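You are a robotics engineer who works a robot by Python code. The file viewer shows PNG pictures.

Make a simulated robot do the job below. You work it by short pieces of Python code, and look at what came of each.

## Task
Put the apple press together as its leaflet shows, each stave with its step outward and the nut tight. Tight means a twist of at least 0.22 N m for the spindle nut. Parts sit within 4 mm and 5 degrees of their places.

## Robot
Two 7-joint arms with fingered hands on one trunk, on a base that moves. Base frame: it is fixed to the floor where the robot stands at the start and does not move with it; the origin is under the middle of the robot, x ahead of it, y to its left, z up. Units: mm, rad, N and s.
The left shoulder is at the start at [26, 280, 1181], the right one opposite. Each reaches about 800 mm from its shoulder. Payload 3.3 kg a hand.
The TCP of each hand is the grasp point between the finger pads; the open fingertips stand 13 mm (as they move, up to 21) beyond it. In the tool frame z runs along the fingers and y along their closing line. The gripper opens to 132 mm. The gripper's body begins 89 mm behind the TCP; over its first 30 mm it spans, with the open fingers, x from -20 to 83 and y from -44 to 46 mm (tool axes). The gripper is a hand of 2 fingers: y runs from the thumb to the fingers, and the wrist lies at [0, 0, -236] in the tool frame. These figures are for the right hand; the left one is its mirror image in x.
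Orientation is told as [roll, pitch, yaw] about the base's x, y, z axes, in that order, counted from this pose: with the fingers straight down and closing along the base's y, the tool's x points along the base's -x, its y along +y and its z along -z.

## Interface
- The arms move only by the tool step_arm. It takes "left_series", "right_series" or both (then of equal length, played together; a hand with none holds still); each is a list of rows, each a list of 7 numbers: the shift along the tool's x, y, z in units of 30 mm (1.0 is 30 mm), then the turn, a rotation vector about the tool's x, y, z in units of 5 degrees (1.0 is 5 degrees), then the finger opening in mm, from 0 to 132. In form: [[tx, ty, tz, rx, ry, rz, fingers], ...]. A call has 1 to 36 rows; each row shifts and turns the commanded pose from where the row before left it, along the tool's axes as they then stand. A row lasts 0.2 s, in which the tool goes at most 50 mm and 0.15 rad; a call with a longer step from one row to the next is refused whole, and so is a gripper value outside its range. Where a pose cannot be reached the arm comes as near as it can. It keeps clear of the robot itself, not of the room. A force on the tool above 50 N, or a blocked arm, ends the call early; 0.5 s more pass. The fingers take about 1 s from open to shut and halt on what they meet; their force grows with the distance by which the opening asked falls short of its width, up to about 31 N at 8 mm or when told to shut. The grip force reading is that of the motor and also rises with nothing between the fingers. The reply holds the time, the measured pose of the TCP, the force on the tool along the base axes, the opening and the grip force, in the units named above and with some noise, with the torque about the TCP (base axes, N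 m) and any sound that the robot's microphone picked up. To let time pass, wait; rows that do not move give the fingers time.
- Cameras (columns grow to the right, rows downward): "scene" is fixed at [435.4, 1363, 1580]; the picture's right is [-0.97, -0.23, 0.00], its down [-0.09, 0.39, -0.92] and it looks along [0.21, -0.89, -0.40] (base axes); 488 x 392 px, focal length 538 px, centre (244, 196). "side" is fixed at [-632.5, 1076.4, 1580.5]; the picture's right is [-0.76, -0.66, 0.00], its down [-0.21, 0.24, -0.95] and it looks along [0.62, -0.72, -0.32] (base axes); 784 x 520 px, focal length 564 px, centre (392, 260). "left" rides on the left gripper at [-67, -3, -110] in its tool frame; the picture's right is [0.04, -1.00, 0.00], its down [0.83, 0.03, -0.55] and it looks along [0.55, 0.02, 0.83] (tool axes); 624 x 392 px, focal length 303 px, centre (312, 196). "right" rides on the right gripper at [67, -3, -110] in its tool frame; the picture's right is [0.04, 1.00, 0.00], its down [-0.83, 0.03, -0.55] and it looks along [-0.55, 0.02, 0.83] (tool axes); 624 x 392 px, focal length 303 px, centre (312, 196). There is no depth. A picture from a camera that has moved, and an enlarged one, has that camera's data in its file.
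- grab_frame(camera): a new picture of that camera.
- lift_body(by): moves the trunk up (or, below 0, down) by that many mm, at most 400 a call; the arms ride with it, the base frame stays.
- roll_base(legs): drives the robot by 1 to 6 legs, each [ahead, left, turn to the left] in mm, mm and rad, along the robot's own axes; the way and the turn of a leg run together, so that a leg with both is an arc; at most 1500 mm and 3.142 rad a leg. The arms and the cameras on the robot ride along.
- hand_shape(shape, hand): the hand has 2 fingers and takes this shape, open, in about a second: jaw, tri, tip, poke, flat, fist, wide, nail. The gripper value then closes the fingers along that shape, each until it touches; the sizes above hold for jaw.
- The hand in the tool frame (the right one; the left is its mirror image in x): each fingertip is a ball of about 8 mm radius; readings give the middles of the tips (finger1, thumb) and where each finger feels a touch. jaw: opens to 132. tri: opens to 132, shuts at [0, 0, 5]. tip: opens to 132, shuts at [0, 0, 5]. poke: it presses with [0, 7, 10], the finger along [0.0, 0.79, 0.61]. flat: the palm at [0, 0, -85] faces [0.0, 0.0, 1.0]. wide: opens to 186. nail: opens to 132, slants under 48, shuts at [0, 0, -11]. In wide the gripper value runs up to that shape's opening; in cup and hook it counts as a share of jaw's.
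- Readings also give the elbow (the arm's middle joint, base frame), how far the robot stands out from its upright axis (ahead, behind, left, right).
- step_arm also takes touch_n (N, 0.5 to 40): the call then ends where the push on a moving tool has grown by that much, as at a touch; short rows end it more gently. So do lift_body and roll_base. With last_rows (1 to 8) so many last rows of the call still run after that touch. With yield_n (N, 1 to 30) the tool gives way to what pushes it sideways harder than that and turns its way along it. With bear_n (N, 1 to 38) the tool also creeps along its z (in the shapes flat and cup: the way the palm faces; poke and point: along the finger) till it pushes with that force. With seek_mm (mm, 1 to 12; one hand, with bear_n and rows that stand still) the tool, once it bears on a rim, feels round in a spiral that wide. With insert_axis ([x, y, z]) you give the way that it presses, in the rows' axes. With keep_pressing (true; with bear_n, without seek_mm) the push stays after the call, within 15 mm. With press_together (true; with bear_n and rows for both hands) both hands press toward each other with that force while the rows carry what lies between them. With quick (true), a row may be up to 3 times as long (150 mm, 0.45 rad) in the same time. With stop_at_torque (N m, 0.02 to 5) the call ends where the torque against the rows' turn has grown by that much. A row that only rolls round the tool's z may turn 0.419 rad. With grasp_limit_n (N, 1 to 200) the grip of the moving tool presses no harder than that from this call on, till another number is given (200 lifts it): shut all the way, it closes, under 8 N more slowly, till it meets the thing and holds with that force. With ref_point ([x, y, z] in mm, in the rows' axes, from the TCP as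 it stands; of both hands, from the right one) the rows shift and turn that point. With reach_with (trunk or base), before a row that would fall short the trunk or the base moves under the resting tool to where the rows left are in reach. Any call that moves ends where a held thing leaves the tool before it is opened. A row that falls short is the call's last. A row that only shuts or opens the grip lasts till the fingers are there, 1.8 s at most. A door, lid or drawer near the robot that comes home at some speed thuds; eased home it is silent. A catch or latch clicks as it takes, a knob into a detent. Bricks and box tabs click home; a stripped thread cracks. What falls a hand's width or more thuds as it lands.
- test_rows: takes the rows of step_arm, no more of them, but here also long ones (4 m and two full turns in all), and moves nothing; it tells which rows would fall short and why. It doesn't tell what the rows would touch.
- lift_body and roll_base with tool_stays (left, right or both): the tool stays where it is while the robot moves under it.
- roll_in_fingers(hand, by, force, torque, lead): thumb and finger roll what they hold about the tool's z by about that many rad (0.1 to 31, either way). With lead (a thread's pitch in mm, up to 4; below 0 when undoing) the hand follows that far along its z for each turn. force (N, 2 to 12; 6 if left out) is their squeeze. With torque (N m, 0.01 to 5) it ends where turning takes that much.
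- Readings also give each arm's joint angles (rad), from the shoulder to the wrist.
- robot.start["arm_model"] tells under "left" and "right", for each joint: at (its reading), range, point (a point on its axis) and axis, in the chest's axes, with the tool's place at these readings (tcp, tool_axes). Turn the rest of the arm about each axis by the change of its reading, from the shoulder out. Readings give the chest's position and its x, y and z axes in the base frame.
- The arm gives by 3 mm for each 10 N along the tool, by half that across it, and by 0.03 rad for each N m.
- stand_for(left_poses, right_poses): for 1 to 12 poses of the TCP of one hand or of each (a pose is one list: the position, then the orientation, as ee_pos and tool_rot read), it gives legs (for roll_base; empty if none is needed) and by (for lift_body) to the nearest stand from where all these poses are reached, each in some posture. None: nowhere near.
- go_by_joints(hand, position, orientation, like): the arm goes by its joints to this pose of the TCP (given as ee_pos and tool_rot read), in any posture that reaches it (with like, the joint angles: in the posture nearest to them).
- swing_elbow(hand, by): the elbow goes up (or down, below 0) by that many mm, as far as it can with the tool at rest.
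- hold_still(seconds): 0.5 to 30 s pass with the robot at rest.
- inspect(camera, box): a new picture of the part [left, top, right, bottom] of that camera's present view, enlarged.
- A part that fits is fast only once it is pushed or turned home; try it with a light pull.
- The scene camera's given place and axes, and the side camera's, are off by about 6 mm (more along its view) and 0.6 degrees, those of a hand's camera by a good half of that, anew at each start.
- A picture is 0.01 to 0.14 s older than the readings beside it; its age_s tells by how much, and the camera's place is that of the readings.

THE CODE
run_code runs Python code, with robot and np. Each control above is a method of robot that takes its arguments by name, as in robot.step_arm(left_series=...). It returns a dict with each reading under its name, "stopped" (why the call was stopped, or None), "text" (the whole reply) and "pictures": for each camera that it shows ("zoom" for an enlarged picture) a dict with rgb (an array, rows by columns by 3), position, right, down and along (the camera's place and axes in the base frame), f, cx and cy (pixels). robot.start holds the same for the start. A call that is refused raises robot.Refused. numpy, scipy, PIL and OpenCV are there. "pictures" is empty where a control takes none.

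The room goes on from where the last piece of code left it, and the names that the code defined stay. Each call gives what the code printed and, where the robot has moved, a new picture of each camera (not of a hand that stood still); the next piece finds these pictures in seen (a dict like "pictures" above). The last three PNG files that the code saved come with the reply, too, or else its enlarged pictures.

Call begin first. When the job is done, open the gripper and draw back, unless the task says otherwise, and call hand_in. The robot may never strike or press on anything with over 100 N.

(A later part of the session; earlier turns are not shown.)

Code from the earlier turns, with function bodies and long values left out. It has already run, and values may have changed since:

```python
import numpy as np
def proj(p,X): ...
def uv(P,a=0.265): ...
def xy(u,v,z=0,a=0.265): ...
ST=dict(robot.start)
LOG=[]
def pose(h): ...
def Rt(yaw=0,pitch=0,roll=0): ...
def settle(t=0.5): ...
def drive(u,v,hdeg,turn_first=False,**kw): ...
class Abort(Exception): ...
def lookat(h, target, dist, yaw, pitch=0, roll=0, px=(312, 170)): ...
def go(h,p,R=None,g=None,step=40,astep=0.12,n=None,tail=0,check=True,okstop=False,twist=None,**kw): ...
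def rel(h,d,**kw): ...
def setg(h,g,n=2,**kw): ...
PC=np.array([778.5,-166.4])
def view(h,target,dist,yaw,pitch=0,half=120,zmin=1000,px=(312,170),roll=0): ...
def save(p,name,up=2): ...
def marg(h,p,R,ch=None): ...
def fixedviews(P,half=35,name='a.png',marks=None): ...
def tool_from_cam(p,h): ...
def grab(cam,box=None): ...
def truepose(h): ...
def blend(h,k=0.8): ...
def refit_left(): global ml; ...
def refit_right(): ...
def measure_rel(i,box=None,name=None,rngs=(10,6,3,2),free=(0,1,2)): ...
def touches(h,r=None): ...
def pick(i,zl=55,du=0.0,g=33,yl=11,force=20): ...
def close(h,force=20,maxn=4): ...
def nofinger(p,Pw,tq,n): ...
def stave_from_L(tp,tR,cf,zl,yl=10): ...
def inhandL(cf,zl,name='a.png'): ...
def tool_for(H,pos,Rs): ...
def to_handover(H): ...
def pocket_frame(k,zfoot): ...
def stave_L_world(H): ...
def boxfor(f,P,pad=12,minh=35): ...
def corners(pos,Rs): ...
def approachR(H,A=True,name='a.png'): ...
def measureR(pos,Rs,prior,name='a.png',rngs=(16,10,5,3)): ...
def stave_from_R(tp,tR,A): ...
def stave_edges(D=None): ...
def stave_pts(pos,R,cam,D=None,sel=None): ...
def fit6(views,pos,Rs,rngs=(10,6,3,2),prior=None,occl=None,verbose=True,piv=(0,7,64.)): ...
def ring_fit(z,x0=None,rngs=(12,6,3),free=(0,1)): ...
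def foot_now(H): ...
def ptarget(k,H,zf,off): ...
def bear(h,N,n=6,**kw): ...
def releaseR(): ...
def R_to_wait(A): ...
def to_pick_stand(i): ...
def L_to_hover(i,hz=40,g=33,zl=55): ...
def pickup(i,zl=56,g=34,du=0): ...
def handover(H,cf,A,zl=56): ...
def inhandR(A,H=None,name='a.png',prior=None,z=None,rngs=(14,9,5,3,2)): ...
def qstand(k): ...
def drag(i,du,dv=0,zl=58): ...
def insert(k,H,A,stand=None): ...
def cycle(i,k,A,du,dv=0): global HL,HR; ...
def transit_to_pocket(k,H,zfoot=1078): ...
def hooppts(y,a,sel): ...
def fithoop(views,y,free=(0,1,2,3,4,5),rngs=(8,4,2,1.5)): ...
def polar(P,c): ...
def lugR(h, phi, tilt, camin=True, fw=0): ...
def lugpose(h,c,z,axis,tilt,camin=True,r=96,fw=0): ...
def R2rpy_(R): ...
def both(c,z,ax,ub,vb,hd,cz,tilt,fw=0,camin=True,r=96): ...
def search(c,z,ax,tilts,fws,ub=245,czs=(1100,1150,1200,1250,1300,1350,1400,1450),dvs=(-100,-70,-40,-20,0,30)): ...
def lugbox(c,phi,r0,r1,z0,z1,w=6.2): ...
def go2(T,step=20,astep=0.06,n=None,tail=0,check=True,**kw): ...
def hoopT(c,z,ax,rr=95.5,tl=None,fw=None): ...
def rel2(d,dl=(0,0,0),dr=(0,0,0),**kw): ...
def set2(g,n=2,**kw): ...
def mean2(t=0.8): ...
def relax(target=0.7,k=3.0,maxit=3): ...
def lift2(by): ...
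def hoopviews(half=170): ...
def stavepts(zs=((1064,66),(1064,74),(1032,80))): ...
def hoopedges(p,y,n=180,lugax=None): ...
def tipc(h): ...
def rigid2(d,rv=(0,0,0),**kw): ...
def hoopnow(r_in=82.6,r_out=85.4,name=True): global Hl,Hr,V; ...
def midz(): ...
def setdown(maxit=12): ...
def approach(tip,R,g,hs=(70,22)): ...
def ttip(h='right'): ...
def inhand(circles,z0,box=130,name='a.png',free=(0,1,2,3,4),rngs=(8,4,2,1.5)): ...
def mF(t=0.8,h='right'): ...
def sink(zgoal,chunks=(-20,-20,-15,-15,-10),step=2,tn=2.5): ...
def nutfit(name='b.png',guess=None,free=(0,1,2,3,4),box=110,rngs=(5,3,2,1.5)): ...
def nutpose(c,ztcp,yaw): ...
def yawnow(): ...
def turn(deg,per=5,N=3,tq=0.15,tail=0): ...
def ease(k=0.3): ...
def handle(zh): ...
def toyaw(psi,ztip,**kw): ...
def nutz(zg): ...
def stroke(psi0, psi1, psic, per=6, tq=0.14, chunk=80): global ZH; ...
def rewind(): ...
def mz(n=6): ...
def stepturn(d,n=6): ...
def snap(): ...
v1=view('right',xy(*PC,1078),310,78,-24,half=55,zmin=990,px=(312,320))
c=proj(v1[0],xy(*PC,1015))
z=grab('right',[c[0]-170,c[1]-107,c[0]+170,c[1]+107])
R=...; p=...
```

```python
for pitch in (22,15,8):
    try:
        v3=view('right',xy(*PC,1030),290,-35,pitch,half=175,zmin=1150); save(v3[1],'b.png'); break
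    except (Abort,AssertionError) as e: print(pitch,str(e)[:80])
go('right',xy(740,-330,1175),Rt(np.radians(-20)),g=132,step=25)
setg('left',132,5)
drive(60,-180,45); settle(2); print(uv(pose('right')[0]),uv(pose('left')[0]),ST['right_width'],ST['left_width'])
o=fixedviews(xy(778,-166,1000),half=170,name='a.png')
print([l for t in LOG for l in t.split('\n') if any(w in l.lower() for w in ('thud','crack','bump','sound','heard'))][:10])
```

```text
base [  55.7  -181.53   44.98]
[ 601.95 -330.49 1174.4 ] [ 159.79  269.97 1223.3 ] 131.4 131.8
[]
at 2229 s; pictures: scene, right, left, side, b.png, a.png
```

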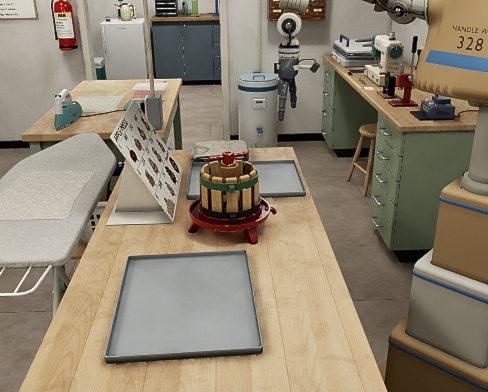

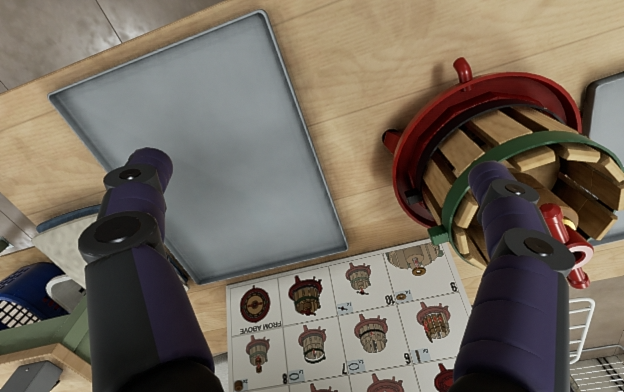

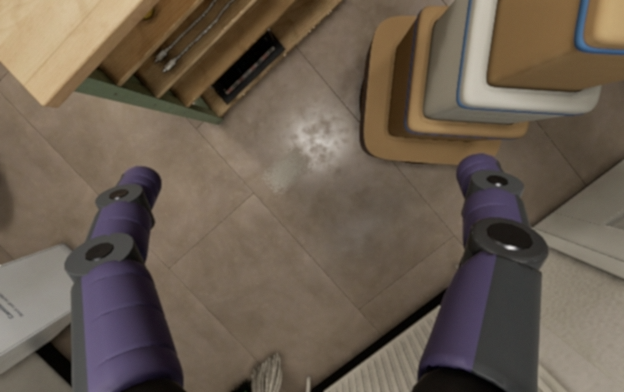

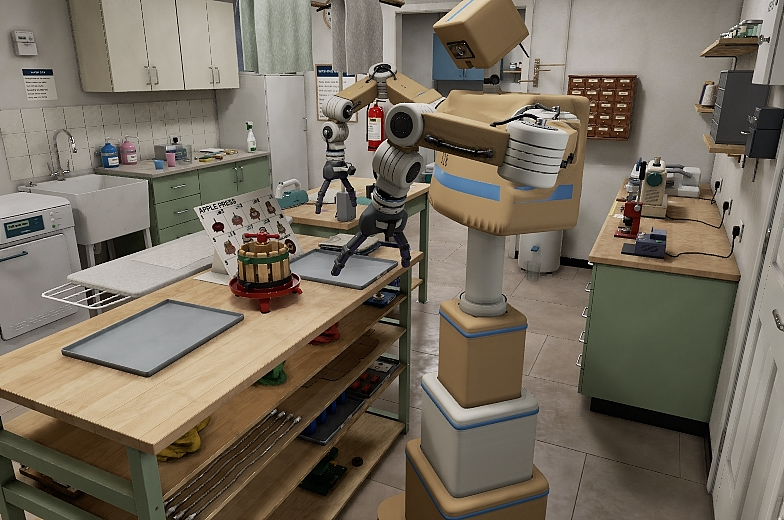

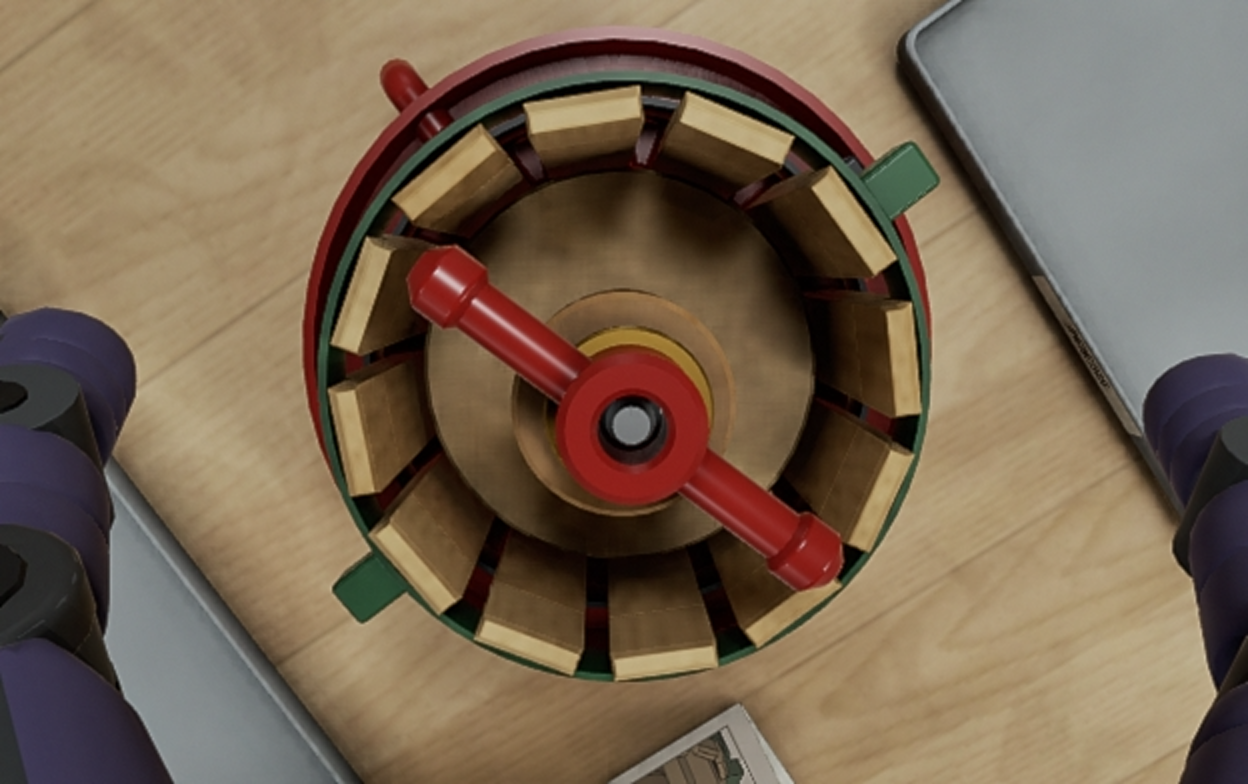

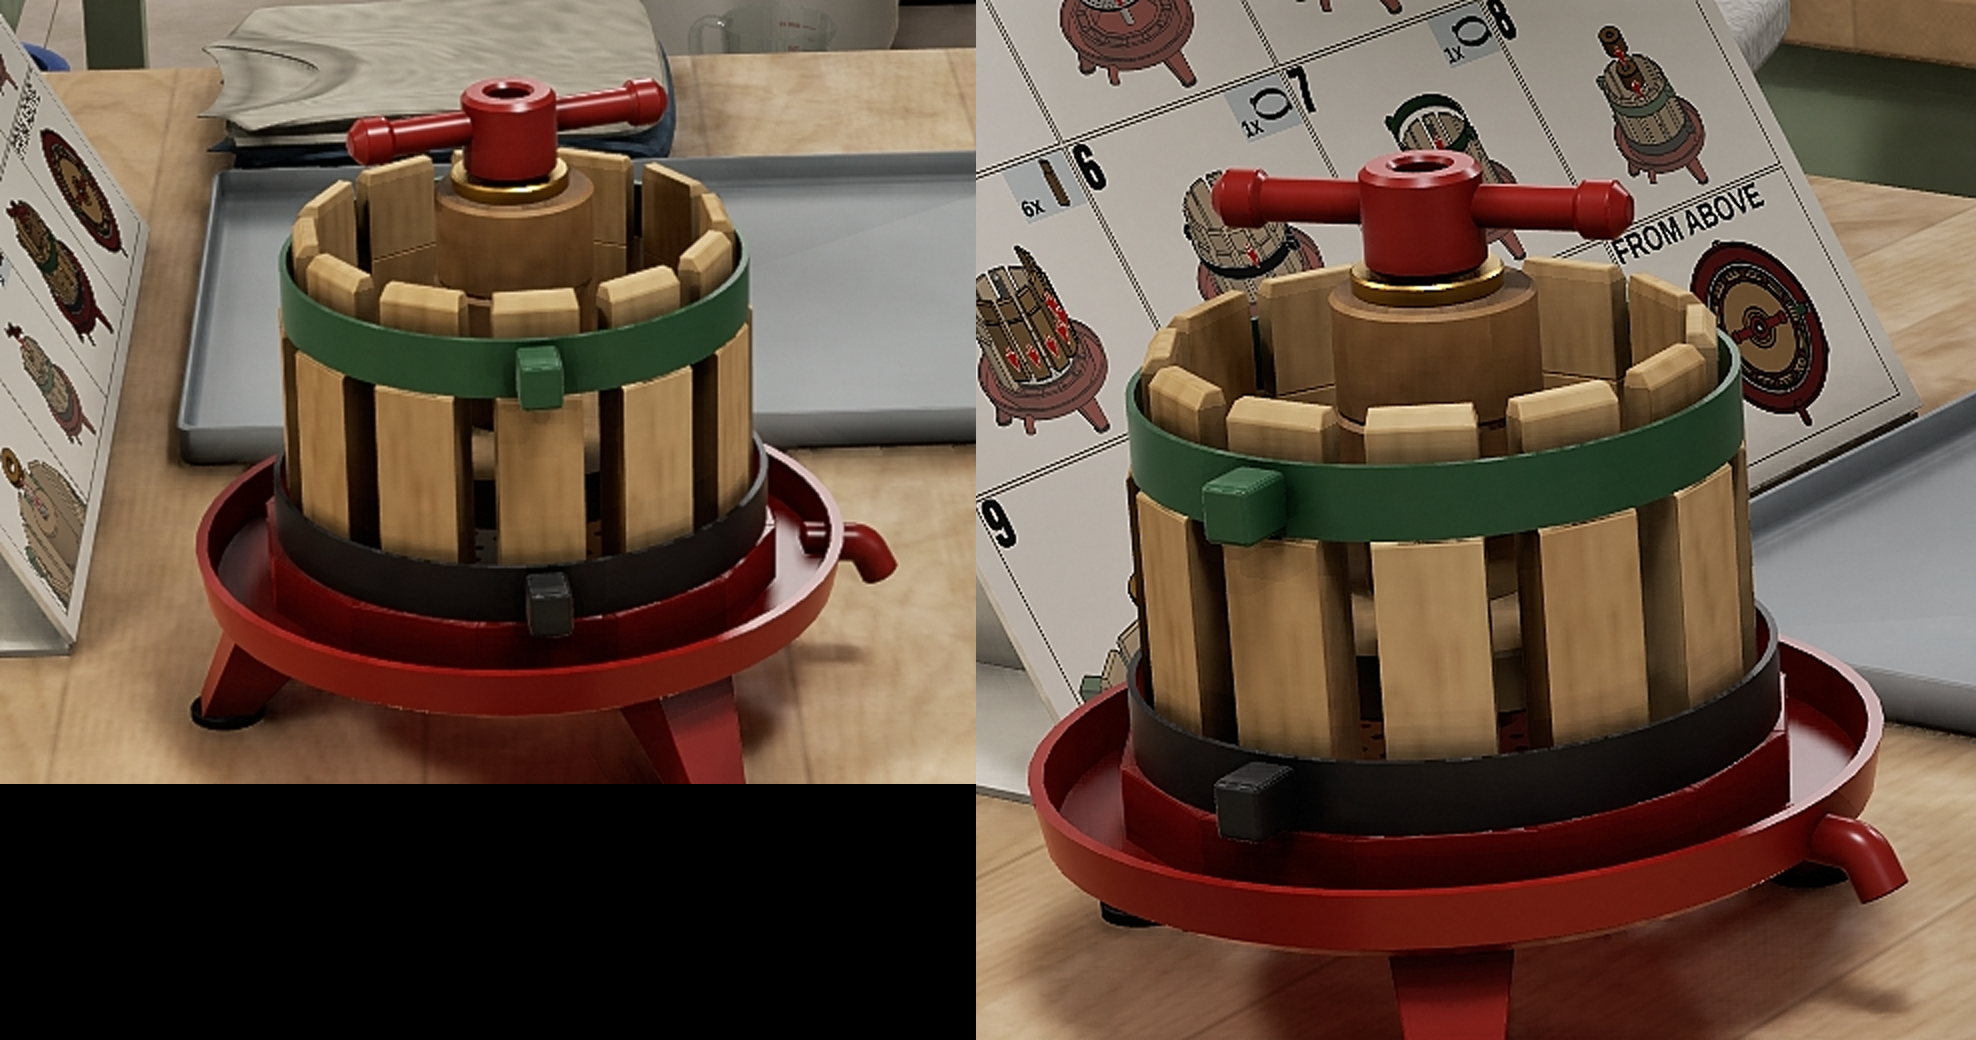

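Request:
hand_in()

```text
Handed in.
```

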